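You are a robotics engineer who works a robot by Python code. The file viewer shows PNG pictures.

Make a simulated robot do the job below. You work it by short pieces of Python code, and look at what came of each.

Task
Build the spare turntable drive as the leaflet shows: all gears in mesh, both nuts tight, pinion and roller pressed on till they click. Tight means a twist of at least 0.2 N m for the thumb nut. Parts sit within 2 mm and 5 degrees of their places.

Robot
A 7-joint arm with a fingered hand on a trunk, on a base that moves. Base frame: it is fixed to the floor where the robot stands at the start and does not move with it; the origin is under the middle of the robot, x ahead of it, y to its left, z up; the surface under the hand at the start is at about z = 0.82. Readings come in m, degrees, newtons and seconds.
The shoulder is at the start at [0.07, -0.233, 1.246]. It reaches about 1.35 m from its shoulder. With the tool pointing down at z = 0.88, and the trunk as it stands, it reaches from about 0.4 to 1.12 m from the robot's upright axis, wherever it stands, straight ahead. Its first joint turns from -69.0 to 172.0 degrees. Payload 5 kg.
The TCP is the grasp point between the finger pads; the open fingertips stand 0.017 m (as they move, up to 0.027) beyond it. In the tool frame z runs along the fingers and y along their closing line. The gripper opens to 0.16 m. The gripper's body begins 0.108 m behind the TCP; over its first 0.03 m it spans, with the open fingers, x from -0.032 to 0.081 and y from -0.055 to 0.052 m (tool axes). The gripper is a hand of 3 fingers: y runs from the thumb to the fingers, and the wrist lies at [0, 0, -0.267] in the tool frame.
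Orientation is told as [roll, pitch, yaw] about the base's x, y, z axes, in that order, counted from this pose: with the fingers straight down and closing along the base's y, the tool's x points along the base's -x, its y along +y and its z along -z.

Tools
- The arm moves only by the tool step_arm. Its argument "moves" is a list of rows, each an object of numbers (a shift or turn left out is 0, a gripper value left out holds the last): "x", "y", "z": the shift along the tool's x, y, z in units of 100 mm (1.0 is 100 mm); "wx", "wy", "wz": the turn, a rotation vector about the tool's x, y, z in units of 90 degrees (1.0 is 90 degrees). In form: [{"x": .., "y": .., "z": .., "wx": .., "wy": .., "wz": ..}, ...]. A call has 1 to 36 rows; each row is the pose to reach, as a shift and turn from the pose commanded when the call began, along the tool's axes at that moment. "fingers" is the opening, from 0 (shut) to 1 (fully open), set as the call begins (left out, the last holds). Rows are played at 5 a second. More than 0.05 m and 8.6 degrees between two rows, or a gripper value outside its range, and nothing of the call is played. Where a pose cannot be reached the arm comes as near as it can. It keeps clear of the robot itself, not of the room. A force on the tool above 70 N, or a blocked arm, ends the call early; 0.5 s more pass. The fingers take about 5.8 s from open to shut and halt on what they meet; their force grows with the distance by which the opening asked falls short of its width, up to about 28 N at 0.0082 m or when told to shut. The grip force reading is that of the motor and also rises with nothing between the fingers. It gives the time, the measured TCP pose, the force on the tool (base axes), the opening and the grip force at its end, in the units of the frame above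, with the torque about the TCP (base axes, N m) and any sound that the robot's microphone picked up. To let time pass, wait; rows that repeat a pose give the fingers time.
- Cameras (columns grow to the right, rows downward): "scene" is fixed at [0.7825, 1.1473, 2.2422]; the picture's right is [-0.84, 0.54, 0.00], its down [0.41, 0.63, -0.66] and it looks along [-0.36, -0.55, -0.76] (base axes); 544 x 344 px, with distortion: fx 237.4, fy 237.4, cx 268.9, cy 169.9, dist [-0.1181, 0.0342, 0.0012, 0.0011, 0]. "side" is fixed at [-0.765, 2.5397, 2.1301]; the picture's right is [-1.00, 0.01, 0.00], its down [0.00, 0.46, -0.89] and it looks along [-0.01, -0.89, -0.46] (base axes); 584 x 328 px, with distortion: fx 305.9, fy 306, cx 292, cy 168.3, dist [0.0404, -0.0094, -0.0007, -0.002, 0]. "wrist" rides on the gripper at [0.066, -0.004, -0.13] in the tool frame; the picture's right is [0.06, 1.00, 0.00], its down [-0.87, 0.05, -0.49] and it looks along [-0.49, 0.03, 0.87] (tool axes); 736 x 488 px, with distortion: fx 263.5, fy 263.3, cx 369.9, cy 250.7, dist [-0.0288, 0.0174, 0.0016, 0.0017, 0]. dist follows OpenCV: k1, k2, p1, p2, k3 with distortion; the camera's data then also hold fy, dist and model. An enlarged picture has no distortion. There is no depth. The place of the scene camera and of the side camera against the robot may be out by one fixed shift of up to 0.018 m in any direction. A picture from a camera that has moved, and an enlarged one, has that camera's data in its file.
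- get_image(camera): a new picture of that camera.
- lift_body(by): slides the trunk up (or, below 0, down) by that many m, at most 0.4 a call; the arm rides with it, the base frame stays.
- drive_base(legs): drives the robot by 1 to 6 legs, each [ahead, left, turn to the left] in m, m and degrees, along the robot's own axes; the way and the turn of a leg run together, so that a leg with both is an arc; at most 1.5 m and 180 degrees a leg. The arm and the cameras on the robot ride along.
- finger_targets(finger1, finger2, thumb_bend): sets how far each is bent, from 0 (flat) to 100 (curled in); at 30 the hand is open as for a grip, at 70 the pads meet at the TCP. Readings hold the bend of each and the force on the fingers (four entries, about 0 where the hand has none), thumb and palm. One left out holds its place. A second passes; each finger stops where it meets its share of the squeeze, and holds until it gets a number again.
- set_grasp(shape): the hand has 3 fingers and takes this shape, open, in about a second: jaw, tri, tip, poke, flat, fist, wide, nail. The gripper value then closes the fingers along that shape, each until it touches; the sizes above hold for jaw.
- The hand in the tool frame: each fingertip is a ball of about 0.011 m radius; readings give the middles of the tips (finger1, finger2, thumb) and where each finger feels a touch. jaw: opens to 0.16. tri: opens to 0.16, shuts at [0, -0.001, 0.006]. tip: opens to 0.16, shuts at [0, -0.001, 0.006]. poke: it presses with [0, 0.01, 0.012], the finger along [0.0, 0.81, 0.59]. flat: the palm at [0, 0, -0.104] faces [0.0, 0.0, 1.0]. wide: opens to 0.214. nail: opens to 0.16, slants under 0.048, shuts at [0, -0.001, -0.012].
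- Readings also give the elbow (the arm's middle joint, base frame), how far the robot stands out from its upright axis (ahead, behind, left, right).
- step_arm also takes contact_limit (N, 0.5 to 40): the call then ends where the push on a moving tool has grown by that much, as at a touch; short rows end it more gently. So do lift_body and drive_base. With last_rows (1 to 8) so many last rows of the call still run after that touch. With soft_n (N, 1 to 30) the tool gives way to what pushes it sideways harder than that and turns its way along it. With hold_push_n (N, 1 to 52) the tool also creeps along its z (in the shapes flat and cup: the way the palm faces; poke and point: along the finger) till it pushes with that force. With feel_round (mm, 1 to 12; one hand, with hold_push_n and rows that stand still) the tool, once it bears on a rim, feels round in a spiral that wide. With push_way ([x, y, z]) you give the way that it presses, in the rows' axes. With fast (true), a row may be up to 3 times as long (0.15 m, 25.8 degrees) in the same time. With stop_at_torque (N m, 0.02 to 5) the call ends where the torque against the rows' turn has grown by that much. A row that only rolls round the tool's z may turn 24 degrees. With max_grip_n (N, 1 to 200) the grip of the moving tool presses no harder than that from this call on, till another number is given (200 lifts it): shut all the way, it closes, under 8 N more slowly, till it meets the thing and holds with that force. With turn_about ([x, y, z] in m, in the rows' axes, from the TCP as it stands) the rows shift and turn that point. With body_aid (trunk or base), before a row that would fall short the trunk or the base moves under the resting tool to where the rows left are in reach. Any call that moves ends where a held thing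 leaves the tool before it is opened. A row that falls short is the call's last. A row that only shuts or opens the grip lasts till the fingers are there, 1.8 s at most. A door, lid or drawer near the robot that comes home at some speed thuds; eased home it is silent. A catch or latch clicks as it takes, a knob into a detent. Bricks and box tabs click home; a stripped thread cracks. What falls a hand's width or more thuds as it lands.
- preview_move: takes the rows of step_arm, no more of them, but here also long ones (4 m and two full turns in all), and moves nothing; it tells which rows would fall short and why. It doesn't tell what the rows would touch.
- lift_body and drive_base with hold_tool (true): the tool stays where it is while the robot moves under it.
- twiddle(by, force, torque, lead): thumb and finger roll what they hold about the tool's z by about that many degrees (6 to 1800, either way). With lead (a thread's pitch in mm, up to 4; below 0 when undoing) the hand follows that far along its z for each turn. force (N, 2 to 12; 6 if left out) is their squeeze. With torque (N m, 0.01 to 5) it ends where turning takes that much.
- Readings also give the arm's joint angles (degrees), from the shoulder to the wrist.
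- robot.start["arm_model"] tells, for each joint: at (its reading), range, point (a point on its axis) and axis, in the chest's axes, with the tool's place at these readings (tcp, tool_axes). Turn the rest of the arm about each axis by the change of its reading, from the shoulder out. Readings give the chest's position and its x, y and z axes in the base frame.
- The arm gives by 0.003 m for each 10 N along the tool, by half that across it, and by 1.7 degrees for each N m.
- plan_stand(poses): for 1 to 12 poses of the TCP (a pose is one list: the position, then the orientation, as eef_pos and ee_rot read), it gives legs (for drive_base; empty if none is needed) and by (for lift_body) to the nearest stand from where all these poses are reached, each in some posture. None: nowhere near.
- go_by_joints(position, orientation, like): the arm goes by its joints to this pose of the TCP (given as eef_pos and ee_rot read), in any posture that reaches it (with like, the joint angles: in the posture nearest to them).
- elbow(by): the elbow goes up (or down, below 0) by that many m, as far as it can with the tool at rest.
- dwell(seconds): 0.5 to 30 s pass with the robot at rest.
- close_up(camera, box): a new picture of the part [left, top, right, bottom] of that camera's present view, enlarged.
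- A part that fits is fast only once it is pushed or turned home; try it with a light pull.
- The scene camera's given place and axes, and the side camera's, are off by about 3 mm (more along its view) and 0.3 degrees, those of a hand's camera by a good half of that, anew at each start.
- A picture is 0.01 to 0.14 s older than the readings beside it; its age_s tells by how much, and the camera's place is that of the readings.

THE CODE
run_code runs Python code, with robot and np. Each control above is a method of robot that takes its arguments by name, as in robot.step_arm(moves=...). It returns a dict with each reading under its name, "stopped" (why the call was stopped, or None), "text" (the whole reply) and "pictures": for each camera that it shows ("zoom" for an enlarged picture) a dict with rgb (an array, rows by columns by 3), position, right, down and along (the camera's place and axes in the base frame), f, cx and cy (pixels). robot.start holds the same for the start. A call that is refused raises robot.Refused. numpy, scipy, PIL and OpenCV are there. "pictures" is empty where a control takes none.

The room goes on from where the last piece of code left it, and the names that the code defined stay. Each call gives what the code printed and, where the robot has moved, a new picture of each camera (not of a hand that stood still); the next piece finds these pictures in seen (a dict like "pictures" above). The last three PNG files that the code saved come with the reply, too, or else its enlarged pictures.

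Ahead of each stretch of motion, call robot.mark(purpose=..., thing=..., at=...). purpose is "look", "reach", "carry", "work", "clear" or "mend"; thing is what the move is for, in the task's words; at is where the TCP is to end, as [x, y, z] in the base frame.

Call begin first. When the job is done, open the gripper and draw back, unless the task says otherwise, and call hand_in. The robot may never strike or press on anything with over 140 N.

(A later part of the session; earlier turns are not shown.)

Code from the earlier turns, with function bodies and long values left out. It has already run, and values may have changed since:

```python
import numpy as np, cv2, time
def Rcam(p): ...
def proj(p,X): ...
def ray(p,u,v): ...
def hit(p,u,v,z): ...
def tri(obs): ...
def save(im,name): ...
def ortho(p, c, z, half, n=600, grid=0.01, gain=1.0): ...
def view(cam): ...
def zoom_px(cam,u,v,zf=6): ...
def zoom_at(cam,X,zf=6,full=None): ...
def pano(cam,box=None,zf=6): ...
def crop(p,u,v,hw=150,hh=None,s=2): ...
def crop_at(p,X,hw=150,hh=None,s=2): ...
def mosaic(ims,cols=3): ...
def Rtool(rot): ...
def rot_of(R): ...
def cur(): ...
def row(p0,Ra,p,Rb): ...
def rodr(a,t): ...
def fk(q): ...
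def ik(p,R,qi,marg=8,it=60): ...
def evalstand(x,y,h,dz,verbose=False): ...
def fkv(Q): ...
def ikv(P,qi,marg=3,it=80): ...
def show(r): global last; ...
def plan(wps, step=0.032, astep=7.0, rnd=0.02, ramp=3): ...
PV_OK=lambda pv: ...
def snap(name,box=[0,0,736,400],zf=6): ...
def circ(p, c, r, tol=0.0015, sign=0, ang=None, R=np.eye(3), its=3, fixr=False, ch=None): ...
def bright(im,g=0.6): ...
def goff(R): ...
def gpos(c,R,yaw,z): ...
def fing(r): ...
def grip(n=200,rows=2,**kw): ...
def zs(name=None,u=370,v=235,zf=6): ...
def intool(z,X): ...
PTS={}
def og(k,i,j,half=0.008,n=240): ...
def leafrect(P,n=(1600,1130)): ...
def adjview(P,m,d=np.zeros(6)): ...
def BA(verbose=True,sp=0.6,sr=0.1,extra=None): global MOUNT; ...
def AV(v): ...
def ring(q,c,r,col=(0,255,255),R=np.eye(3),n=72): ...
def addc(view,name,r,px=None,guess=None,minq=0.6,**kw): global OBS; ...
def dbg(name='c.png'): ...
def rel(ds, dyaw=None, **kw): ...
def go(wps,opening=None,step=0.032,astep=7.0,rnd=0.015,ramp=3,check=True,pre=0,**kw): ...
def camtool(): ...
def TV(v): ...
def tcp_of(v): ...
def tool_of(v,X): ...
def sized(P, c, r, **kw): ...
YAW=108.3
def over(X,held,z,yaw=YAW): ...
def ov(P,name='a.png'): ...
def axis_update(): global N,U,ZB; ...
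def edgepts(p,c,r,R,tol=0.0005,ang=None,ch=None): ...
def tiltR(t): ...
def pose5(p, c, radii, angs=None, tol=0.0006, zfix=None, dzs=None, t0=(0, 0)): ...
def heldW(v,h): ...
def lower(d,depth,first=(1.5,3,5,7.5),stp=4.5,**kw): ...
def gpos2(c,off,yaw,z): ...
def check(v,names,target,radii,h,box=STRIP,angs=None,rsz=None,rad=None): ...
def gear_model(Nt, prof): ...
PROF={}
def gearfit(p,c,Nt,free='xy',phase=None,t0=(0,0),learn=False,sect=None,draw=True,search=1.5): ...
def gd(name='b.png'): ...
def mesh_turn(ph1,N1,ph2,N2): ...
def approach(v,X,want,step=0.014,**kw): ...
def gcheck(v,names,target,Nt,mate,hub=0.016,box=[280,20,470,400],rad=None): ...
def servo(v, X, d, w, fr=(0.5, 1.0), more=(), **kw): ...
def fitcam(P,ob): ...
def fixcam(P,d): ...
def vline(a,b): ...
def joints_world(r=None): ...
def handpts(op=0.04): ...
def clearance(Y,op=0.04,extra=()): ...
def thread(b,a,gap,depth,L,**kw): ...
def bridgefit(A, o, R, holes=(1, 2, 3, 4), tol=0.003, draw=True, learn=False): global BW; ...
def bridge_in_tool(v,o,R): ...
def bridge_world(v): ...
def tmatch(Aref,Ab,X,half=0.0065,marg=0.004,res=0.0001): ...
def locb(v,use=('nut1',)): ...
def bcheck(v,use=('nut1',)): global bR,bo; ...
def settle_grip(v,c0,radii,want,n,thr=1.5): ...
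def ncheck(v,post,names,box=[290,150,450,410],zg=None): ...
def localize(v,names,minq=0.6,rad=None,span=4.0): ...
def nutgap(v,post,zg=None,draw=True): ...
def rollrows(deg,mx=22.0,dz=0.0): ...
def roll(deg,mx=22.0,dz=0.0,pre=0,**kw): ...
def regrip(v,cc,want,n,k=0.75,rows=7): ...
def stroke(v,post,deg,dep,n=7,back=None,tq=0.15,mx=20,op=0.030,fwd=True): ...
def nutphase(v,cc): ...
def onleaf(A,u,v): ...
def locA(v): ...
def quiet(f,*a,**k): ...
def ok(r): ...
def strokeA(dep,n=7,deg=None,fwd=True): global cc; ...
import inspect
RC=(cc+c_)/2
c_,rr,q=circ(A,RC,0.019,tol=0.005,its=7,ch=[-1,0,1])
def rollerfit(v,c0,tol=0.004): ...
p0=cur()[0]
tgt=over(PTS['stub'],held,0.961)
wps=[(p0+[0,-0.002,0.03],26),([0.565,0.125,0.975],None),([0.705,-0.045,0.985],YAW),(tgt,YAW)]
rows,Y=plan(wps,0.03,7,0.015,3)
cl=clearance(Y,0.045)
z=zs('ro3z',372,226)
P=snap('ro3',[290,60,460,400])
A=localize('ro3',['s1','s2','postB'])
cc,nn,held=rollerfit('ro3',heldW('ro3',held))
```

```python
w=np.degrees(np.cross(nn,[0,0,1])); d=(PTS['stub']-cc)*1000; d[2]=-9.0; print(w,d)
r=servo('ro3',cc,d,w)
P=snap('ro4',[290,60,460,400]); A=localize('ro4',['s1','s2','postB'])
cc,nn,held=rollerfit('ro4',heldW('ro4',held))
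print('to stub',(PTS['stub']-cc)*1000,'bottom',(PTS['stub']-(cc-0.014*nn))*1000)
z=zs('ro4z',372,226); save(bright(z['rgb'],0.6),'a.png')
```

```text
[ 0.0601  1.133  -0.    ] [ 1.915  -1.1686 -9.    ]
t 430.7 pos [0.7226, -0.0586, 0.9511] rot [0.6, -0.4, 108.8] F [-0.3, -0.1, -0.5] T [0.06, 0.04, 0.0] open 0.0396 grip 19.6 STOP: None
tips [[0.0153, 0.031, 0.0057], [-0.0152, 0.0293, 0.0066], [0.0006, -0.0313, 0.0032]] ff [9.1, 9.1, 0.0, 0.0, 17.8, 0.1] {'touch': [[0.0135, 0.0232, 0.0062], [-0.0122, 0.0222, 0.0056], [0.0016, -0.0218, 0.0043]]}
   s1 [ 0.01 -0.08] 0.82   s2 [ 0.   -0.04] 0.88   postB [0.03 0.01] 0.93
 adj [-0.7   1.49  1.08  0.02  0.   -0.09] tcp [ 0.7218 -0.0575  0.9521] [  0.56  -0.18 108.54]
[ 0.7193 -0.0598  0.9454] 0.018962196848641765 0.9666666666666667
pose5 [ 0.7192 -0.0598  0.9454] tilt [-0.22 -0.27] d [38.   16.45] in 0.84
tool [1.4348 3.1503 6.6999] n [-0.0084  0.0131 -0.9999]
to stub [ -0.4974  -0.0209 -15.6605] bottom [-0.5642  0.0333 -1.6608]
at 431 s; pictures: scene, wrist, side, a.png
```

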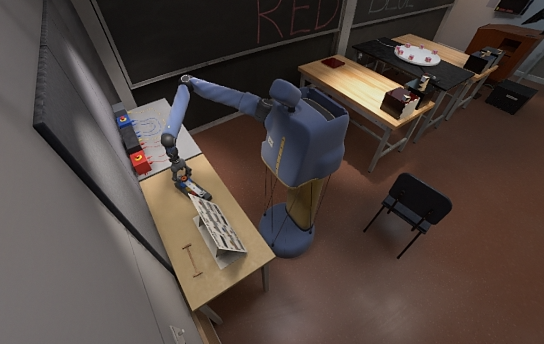

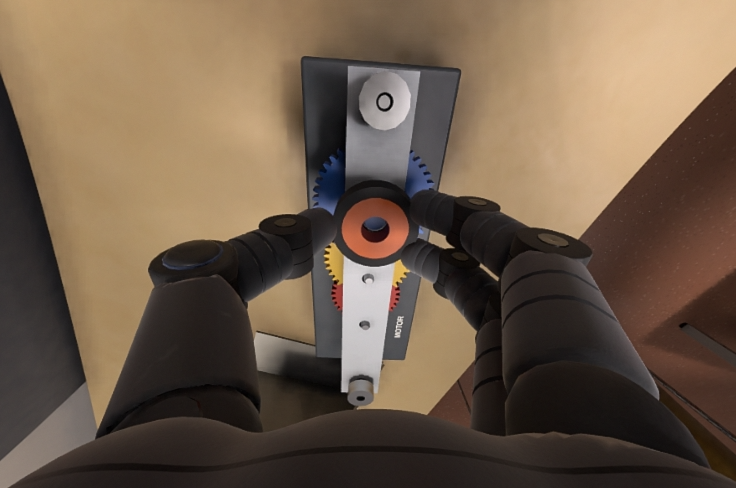

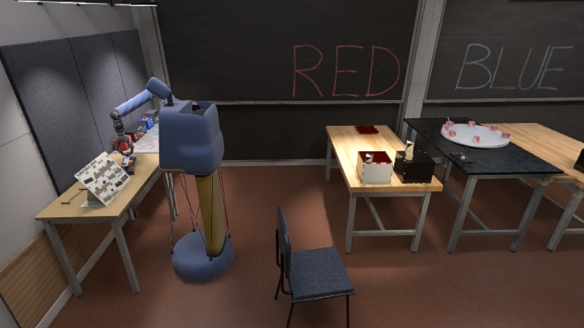

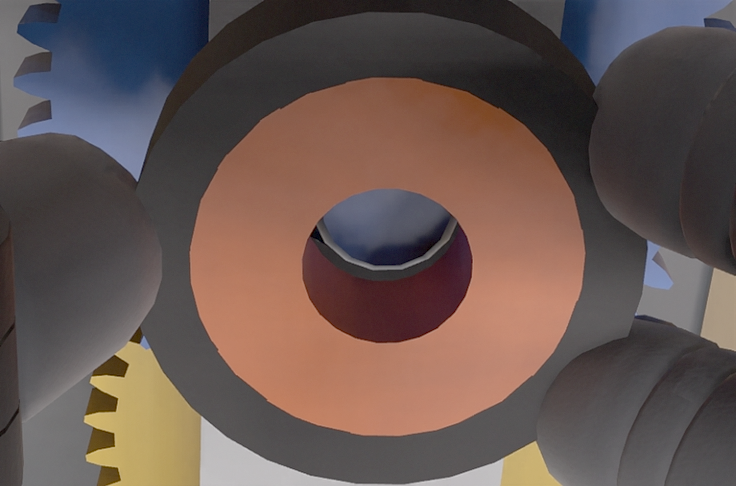

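```python
robot.mark(purpose='work',thing='roller',at=[0.7221,-0.0586,0.937])
r=rel([[-0.5,0,-z] for z in np.arange(1.5,21.1,1.5)],contact_limit=22)
print(r.get('heard'))
P=snap('ro5',[290,60,460,400]); A=localize('ro5',['s1','s2','postB'])
cc,nn,held=rollerfit('ro5',heldW('ro5',held))
print('to stub',(PTS['stub']-cc)*1000)
z=zs('ro5z',372,226); save(bright(z['rgb'],0.6),'a.png')
```

```text
t 433.8 pos [0.7233, -0.0585, 0.9363] rot [0.6, -0.3, 108.9] F [-2.2, 0.8, 14.9] T [0.0, 0.11, -0.01] open 0.0401 grip 20.0 STOP: None
tips [[0.0155, 0.0297, 0.005], [-0.0152, 0.0293, 0.0066], [0.0006, -0.0313, 0.0032]] ff [10.9, 11.5, 0.0, 0.1, 19.3, 0.0] {'touch': [[0.0131, 0.0229, 0.0058], [-0.012, 0.0217, 0.0061], [0.002, -0.0221, 0.0036]], 'heard': 'snap'}
snap
   s1 [-0.09  0.04] 0.84   s2 [-0.02 -0.08] 0.83   postB [0.05 0.02] 0.9
 adj [-1.67  1.06  0.5  -0.01  0.   -0.14] tcp [ 0.7221 -0.0572  0.9373] [  0.71  -0.29 108.61]
[ 0.7193 -0.0591  0.9306] 0.01912720774227066 0.9666666666666667
pose5 [ 0.7195 -0.0596  0.9317] tilt [-0.29  0.27] d [38.   16.44] in 0.84
tool [1.4564 3.144  5.6679] n [-0.0084  0.0064 -0.9999]
to stub [-0.7484 -0.2675 -1.9467]
at 434 s; pictures: scene, wrist, side, a.png
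```

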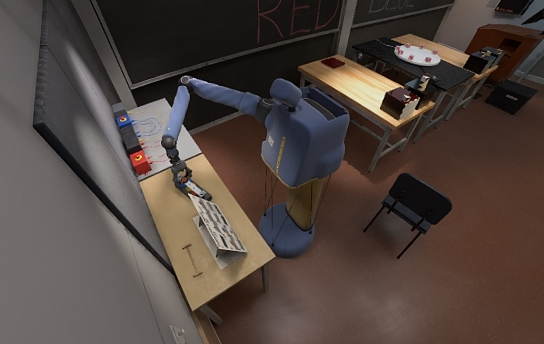

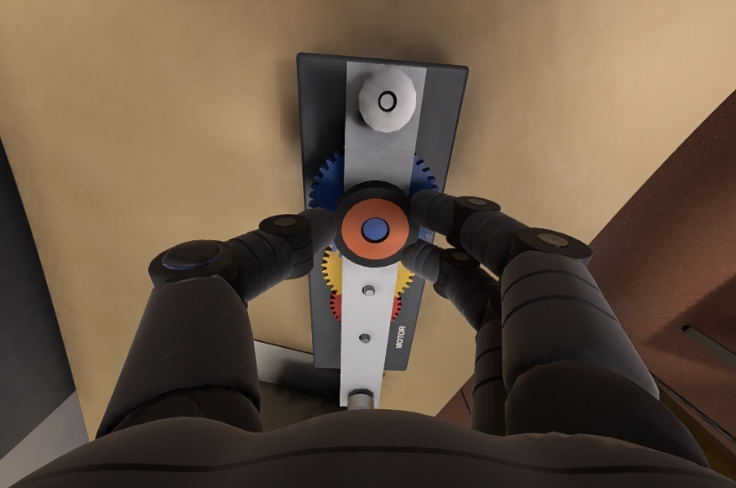

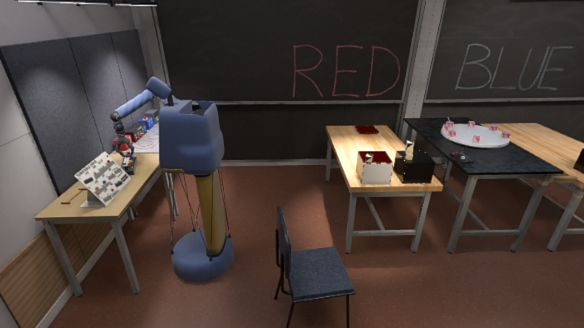

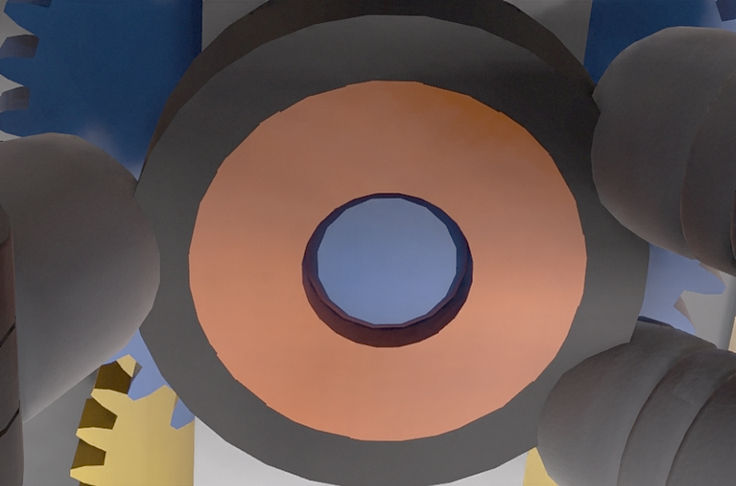

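```python
r=rel([[-0.2,0,3],[-0.3,0,6],[-0.3,0,8.5],[-0.3,0,8.5]])
P=snap('ro6',[290,60,460,400]); A=localize('ro6',['s1','s2','postB'])
cc,nn,held=rollerfit('ro6',heldW('ro6',held))
print('to stub',(PTS['stub']-cc)*1000)
z=zs('ro6z',372,226); save(bright(z['rgb'],0.6),'a.png')
```

```text
t 434.7 pos [0.7228, -0.0588, 0.9395] rot [0.6, -0.4, 108.8] F [0.6, -0.1, -0.8] T [-0.02, -0.01, 0.01] open 0.0397 grip 20.0 STOP: None
tips [[0.0155, 0.0297, 0.005], [-0.0152, 0.0293, 0.0066], [0.0006, -0.0313, 0.0032]] ff [9.3, 9.9, 0.1, 0.0, 18.3, 0.1] {'touch': [[0.0127, 0.0232, 0.0061], [-0.012, 0.0214, 0.0062], [0.0018, -0.0222, 0.004]]}
   s1 [-0.07 -0.01] 0.84   s2 [-0.04 -0.05] 0.82   postB [0.05 0.02] 0.91
 adj [-0.97  0.55  1.19  0.   -0.   -0.16] tcp [ 0.7217 -0.0574  0.9394] [  0.65  -0.3  108.56]
[ 0.7194 -0.0602  0.9338] 0.018877511542021372 0.975
pose5 [ 0.7192 -0.0598  0.9328] tilt [0.09 0.18] d [38.   16.44] in 0.85
tool [1.4873 3.038  6.5882] n [-0.0026  0.0087 -1.    ]
to stub [-0.4425 -0.0364 -3.1148]
at 435 s; pictures: scene, wrist, side, a.png
```

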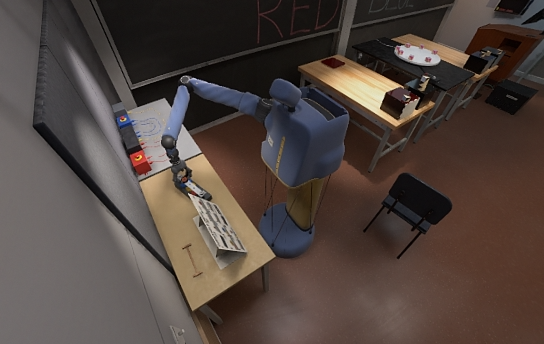

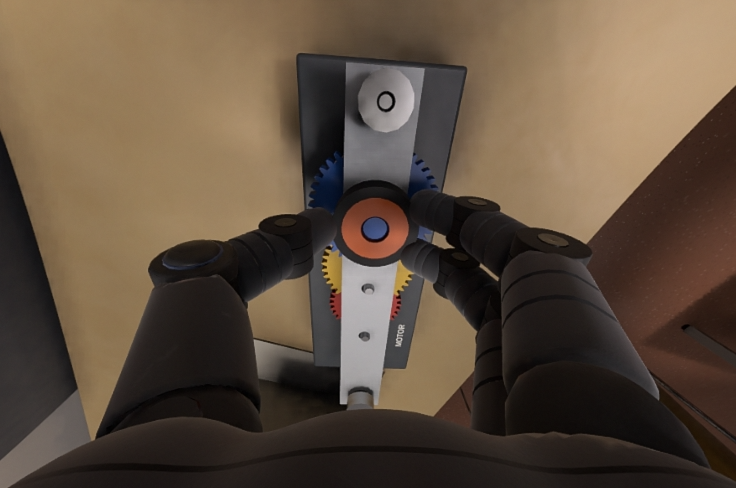

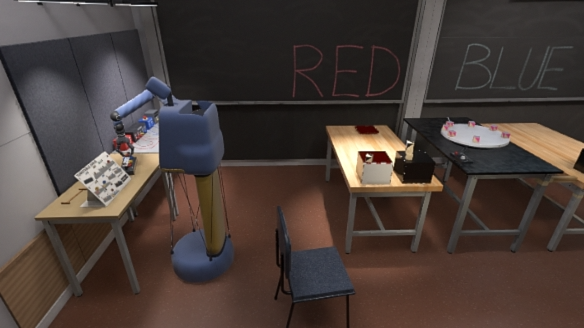

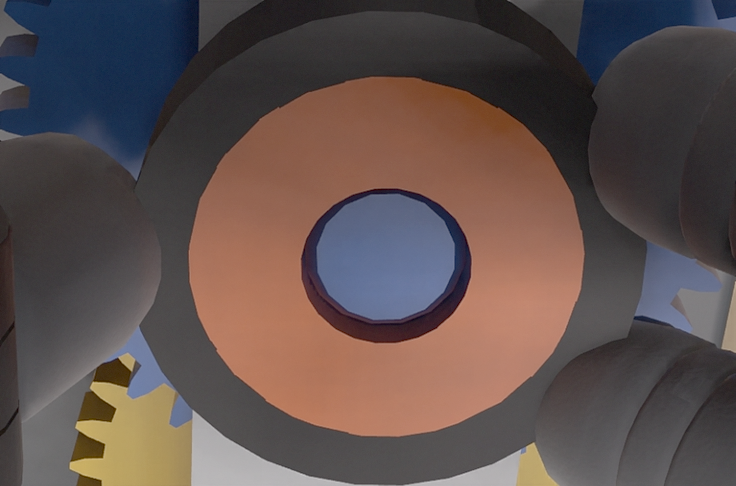

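```python
for v in ['ro5','ro6']:
    A=AV(v); c1,n1,h1=rollerfit(v,heldW(v,held))
    cs,rs,q=circ(A,c1-[0,0,0.002],0.00675,tol=0.0008,its=4); print(v,'stub vs roller axis',((cs-c1)*1000).round(2),rs,q)
robot.mark(purpose='clear',thing='roller',at=[0.58,-0.03,1.03])
r=rel([[0,0,-1.5]]*3,opening=0.060)
assert r['stopped'] is None and max(r['finger forces'])<1.5
p0=cur()[0]
wps=[(p0+[-0.002,0,0.045],None),([0.58,-0.03,1.03],None)]
rows,Y=plan(wps,0.03,7,0.015,3); assert clearance(Y,0.09)>0.02
r=go(wps,opening=0.09,step=0.03)
```

```text
[ 0.7193 -0.0592  0.9308] 0.01910926778813241 0.9666666666666667
pose5 [ 0.7195 -0.0596  0.9317] tilt [-0.3   0.27] d [38.   16.44] in 0.84
tool [1.4406 3.1418 5.6872] n [-0.0085  0.0063 -0.9999]
ro5 stub vs roller axis [ 0.02 -0.11 -2.  ] 0.0067456305804173295 0.975
[ 0.7192 -0.0598  0.9329] 0.019006302358464906 0.975
pose5 [ 0.7192 -0.0598  0.9328] tilt [0.09 0.19] d [38.   16.44] in 0.84
tool [1.4782 3.0387 6.6033] n [-0.0026  0.0087 -1.    ]
ro6 stub vs roller axis [ 0.04 -0.11 -2.  ] 0.006752298251103127 0.9583333333333334
t 435.8 pos [0.7223, -0.0603, 0.9381] rot [0.6, -0.4, 108.8] F [0.5, 0.3, -0.2] T [-0.01, 0.01, -0.03] open 0.0593 grip 0.1 STOP: None
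tips [[0.0155, 0.0393, 0.0057], [-0.0146, 0.0397, 0.006], [-0.0002, -0.041, 0.0054]] ff [0.1, 0.0, 0.0, 0.0, 0.0, 0.0] {'mean force': [0.19, 0.23, 0.29]}
leaflet clearance (np.float64(0.186), 6, array([ 0.   , -0.082, -0.042,  0.017])) wall 0.208
t 437.9 pos [0.5794, -0.0277, 1.0303] rot [1.0, -0.3, 108.7] F [1.0, -0.4, 0.3] T [0.03, -0.01, -0.01] open 0.0893 grip 0.0 STOP: None
tips [[0.0148, 0.0548, 0.0055], [-0.015, 0.0549, 0.0068], [-0.0003, -0.0565, 0.0057]] ff [0.0, 0.0, 0.0, 0.0, 0.1, 0.1] {}
at 438 s; pictures: scene, wrist, side
```

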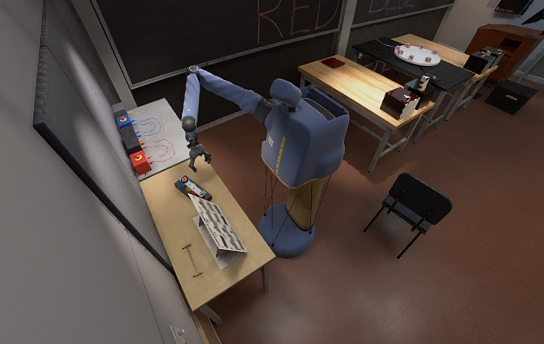

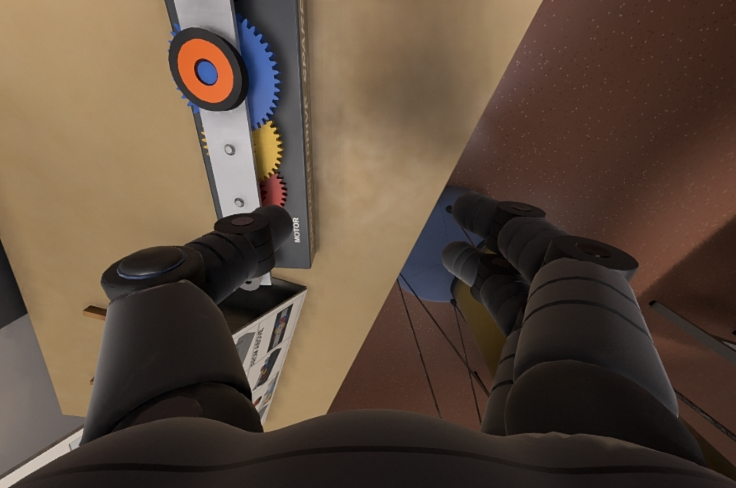

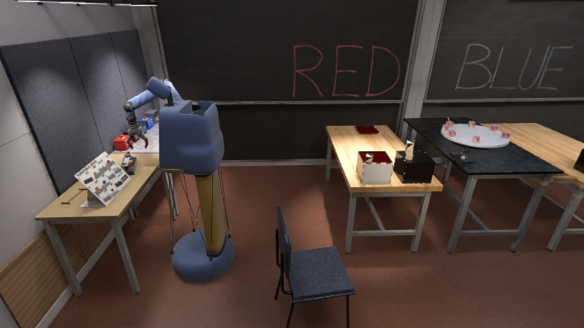

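```python
P=snap('fin',[150,0,330,230]); A=localize('fin',['s1','s2'])
c1,n1,h1=rollerfit('fin',PTS['stub']+[0,0,0.002])
print('roller vs stub', (c1-PTS['stub'])*1000)
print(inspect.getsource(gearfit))
print({k:v for k,v in PTS.items()})
save(bright(P['rgb'],0.7),'a.png')
z=zoom_at('scene',np.array([0.70,0.0,0.89]),6); save(cv2.resize(bright(z['rgb'],0.7),None,fx=2,fy=2,interpolation=cv2.INTER_CUBIC),'b.png')
z=zoom_at('side',np.array([0.70,0.1,0.89]),6); save(cv2.resize(bright(z['rgb'],0.7),None,fx=2,fy=2,interpolation=cv2.INTER_CUBIC),'c.png')
```

```text
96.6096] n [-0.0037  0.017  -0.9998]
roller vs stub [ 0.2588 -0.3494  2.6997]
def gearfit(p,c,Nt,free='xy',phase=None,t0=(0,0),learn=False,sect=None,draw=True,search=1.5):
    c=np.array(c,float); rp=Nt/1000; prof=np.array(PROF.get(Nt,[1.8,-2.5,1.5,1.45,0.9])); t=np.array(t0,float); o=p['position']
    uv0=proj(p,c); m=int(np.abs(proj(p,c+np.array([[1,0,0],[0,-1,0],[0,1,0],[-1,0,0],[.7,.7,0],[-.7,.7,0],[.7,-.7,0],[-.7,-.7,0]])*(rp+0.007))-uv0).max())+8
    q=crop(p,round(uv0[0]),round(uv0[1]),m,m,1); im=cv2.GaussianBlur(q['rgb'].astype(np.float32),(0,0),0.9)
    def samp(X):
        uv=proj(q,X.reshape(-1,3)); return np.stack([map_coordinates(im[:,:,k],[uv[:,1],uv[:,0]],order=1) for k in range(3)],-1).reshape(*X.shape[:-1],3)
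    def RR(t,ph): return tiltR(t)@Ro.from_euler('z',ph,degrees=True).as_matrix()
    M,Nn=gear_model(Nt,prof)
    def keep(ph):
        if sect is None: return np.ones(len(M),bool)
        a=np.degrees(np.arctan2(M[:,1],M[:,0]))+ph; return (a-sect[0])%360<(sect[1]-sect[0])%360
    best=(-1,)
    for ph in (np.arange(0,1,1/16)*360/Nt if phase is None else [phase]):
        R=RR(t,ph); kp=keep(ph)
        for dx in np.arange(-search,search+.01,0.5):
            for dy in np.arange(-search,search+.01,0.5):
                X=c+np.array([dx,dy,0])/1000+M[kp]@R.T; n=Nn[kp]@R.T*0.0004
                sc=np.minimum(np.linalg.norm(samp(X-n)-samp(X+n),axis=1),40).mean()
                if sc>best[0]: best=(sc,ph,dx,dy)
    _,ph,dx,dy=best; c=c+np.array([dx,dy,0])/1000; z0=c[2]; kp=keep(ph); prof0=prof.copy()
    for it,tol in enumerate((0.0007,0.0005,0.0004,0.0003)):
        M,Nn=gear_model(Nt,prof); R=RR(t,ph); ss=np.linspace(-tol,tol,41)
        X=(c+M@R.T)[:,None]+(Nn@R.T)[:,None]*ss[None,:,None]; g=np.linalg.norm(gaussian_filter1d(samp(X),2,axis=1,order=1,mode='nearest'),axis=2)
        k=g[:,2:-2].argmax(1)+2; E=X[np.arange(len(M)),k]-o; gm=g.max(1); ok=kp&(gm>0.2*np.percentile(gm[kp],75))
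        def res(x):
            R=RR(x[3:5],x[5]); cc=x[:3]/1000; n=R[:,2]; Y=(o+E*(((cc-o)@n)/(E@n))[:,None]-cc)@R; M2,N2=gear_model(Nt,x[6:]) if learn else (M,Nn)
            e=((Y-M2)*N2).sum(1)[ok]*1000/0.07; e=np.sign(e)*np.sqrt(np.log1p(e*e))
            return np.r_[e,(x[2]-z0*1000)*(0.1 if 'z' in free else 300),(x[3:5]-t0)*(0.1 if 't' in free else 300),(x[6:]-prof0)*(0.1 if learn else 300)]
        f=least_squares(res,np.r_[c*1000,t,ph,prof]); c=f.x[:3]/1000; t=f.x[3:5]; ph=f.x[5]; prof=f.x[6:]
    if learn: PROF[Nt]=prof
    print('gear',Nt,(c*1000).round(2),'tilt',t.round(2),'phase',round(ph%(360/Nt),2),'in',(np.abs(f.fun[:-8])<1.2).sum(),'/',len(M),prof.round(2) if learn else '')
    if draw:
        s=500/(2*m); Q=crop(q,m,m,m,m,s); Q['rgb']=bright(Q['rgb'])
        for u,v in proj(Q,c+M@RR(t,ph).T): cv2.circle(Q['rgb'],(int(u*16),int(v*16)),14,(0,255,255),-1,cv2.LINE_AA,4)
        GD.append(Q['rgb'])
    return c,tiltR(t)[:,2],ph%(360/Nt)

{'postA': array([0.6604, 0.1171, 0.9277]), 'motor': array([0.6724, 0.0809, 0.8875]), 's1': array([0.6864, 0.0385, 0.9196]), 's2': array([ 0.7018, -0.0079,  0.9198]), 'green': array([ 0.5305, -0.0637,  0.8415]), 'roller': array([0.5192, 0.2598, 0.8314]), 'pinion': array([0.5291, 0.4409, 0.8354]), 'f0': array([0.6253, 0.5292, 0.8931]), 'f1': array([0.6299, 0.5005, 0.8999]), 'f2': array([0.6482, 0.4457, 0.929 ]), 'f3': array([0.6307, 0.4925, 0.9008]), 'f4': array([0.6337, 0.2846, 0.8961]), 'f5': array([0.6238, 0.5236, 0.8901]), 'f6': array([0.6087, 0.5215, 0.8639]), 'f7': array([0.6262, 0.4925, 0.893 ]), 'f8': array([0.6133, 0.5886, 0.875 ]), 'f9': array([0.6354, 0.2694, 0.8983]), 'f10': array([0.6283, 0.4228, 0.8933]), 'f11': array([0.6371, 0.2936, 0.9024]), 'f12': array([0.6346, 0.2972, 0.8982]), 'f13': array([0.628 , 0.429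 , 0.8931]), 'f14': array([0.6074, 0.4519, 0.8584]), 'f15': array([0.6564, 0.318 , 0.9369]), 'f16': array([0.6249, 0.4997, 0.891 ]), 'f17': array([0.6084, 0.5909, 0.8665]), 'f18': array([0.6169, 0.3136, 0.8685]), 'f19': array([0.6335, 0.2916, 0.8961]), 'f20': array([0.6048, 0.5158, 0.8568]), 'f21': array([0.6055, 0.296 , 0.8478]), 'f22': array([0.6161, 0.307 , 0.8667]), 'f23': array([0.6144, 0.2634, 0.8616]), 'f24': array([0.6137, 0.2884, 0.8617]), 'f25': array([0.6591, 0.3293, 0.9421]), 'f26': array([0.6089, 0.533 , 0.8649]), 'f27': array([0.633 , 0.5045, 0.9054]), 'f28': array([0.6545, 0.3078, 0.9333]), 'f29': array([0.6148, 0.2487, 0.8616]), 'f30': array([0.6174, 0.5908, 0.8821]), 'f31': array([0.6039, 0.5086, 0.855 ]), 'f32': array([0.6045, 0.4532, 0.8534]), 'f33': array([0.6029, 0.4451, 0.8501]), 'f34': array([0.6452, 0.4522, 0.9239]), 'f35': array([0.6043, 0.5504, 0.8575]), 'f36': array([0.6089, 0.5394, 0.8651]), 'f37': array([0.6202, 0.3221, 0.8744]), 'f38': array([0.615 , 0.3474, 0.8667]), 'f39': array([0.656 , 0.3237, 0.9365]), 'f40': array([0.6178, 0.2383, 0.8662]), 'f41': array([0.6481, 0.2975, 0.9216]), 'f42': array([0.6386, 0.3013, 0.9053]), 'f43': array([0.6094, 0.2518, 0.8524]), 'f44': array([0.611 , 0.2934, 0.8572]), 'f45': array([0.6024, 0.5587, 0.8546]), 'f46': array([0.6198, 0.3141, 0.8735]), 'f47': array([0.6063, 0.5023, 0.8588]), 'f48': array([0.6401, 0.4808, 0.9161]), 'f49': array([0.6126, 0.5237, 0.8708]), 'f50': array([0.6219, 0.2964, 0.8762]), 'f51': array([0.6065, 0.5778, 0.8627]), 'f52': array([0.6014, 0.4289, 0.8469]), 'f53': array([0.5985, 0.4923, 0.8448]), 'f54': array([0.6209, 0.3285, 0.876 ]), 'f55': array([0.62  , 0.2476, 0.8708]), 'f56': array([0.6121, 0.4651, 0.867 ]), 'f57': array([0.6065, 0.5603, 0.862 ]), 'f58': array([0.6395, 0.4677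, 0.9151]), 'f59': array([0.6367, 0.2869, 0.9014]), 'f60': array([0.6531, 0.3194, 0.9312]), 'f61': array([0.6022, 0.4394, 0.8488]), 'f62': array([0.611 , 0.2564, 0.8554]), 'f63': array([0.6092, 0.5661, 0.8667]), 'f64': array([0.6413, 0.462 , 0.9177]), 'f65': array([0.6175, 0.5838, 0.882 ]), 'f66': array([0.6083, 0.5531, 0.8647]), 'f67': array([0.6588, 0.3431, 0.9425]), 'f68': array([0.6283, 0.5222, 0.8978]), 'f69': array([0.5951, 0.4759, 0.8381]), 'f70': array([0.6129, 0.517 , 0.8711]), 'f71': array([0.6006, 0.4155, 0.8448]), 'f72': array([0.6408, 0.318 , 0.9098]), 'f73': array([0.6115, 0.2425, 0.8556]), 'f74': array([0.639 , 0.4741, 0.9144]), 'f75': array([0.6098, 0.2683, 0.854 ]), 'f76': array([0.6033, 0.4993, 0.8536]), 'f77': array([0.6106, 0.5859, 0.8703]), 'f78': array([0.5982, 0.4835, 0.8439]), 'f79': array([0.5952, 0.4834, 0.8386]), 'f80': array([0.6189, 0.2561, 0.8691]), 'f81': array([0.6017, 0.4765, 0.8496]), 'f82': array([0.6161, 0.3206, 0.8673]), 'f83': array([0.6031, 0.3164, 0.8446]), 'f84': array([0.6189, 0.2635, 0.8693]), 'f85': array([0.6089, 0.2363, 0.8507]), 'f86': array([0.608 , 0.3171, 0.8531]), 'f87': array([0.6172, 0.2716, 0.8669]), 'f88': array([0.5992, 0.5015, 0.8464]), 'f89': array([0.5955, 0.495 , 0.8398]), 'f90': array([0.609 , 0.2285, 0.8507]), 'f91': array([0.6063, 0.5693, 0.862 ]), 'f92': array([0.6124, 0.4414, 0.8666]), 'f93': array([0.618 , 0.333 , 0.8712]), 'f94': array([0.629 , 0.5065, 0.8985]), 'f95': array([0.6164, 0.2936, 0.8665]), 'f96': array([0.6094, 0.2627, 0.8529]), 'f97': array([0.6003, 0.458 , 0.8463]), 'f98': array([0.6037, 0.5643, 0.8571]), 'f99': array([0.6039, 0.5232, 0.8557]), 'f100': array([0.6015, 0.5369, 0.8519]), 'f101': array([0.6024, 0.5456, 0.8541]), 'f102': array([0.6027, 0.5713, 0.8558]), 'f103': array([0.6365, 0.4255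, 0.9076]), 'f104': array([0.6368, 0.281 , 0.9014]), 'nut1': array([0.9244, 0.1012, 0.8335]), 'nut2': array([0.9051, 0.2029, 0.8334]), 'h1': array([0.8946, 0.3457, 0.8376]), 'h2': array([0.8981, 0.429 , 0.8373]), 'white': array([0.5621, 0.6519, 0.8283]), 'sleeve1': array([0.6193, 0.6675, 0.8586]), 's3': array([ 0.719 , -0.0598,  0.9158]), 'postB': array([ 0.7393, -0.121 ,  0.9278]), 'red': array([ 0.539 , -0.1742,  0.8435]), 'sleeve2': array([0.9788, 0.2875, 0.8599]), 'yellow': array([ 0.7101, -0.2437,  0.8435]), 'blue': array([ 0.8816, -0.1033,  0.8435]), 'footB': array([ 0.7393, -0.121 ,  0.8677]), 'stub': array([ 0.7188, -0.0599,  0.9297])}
at 438 s; pictures: a.png, b.png, c.png
```

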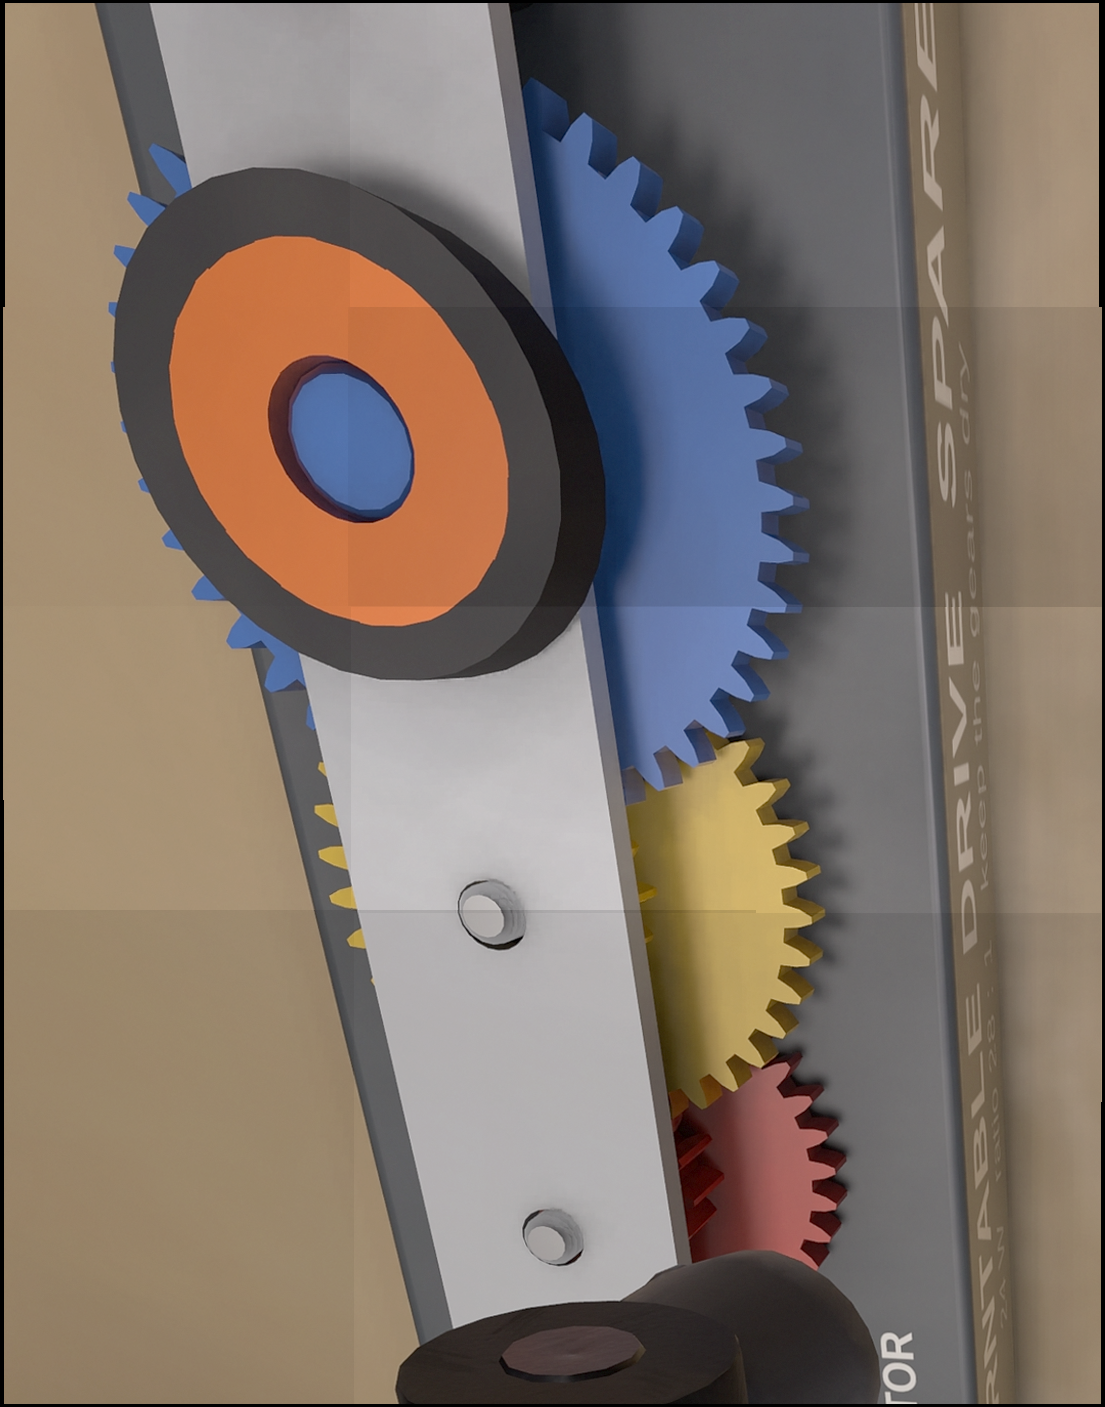

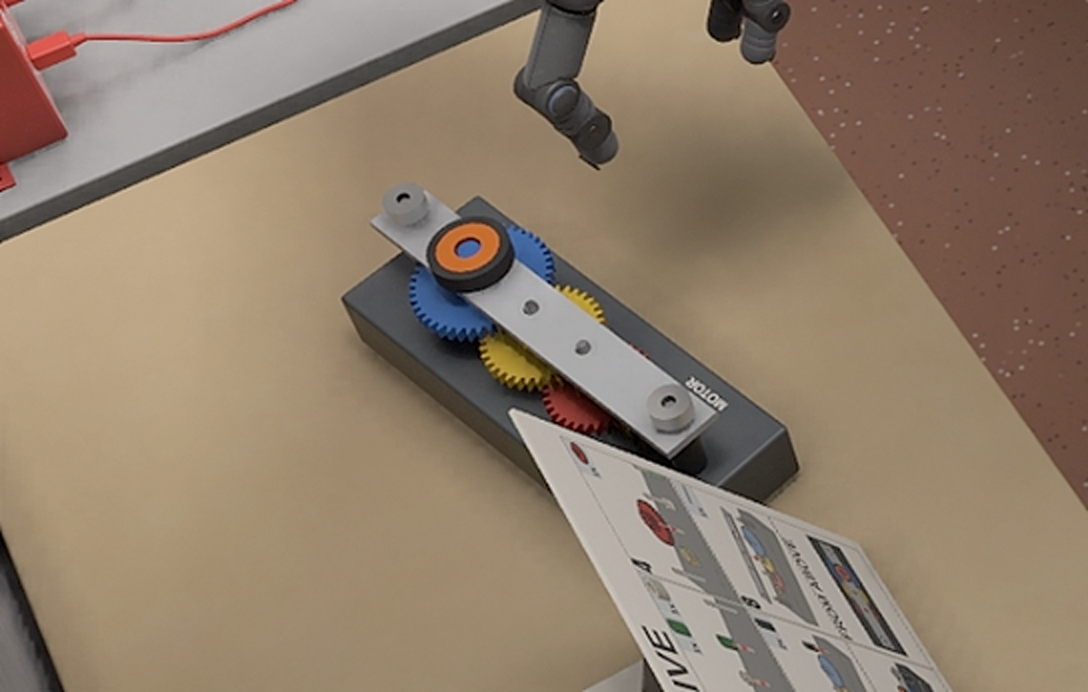

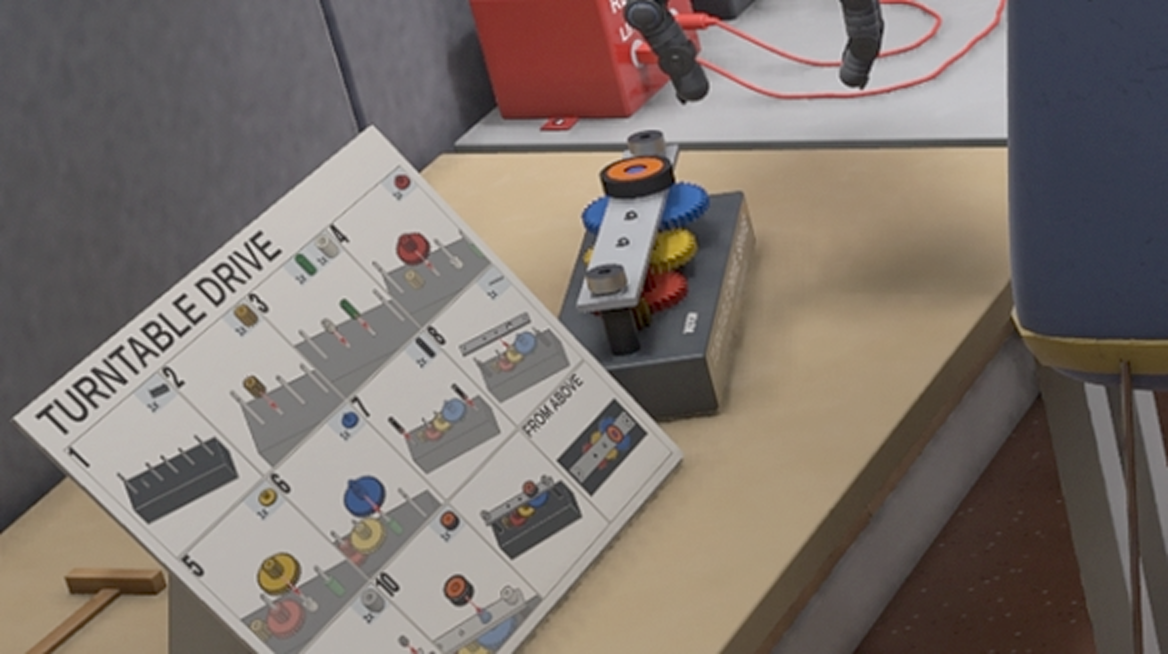

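```python
print(list(PROF.keys()))
A=AV('fin')
Ns=sorted([k for k in PROF if k>20])
for nm,N_,zt,sect in zip(['s1','s2','s3'],Ns,[0.8757,0.8877,0.8997],[(170,250),(150,250),(130,260)]):
    try:
        for dz in (0,):
            gearfit(A,[PTS[nm][0],PTS[nm][1],zt+dz],N_,free='xy',sect=sect,draw=False,search=2.5); print('   shaft',PTS[nm]*1000)
    except Exception as e: print(nm,e)
a=robot.start['pictures']['scene']['rgb']; b=robot.get_image(camera='scene')['pictures']['scene']['rgb']
c=robot.start['pictures']['side']['rgb']; d=robot.get_image(camera='side')['pictures']['side']['rgb']
f=lambda im,box:cv2.resize(im[box[1]:box[3],box[0]:box[2]],None,fx=3.5,fy=3.5,interpolation=cv2.INTER_CUBIC)
save(np.hstack([f(a,(90,80,300,320)),f(b,(90,80,300,320))]),'a.png')
save(np.hstack([f(c,(20,90,200,240)),f(d,(20,90,200,240))]),'b.png')
```

```text
[12, 32, 36, 42]
gear 32 [686.54  39.41 875.7 ] tilt [0. 0.] phase 9.19 in 44 / 256 
   shaft [686.4449  38.466  919.6331]
gear 36 [702.42  -6.93 887.7 ] tilt [0. 0.] phase 4.85 in 51 / 288 
   shaft [701.8151  -7.8637 919.7523]
gear 42 [719.92 -59.73 899.7 ] tilt [0. 0.] phase 8.54 in 54 / 336 
   shaft [719.0236 -59.7863 915.7523]
at 438 s; pictures: a.png, b.png
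```

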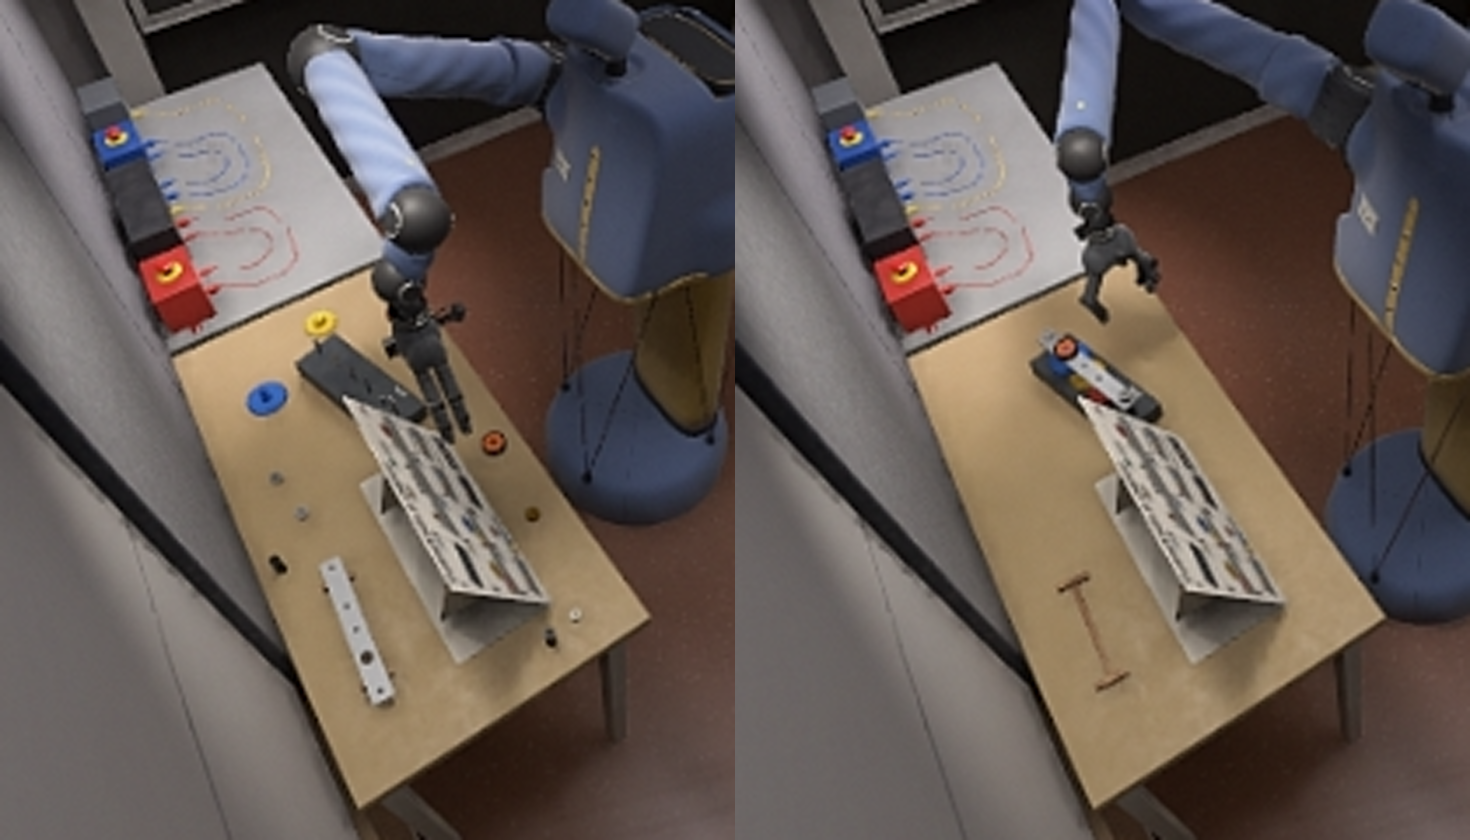

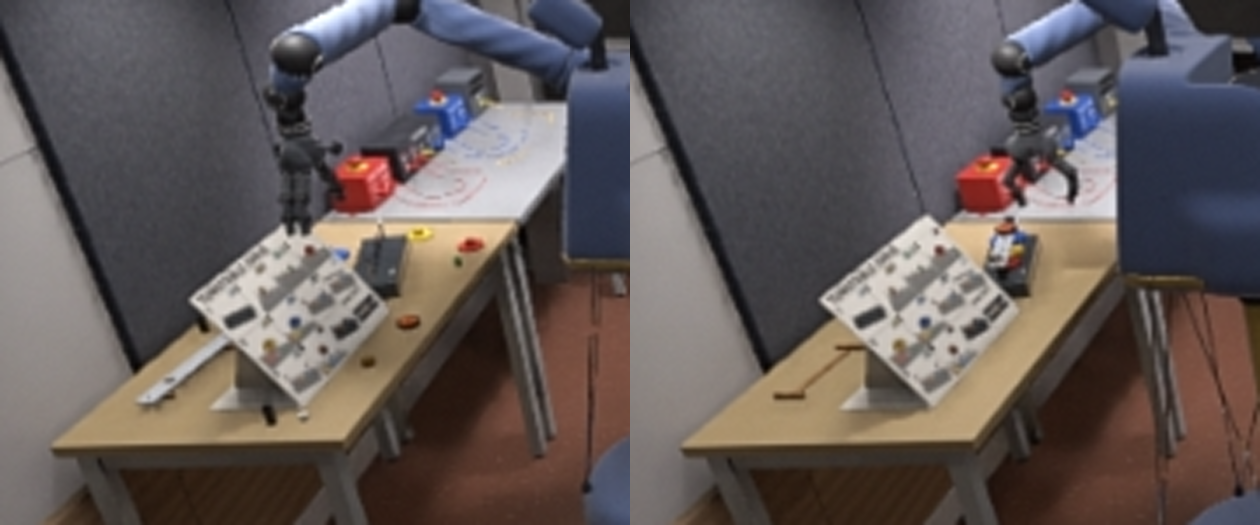

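Request:
hand_in()

```text
Handed in.
```

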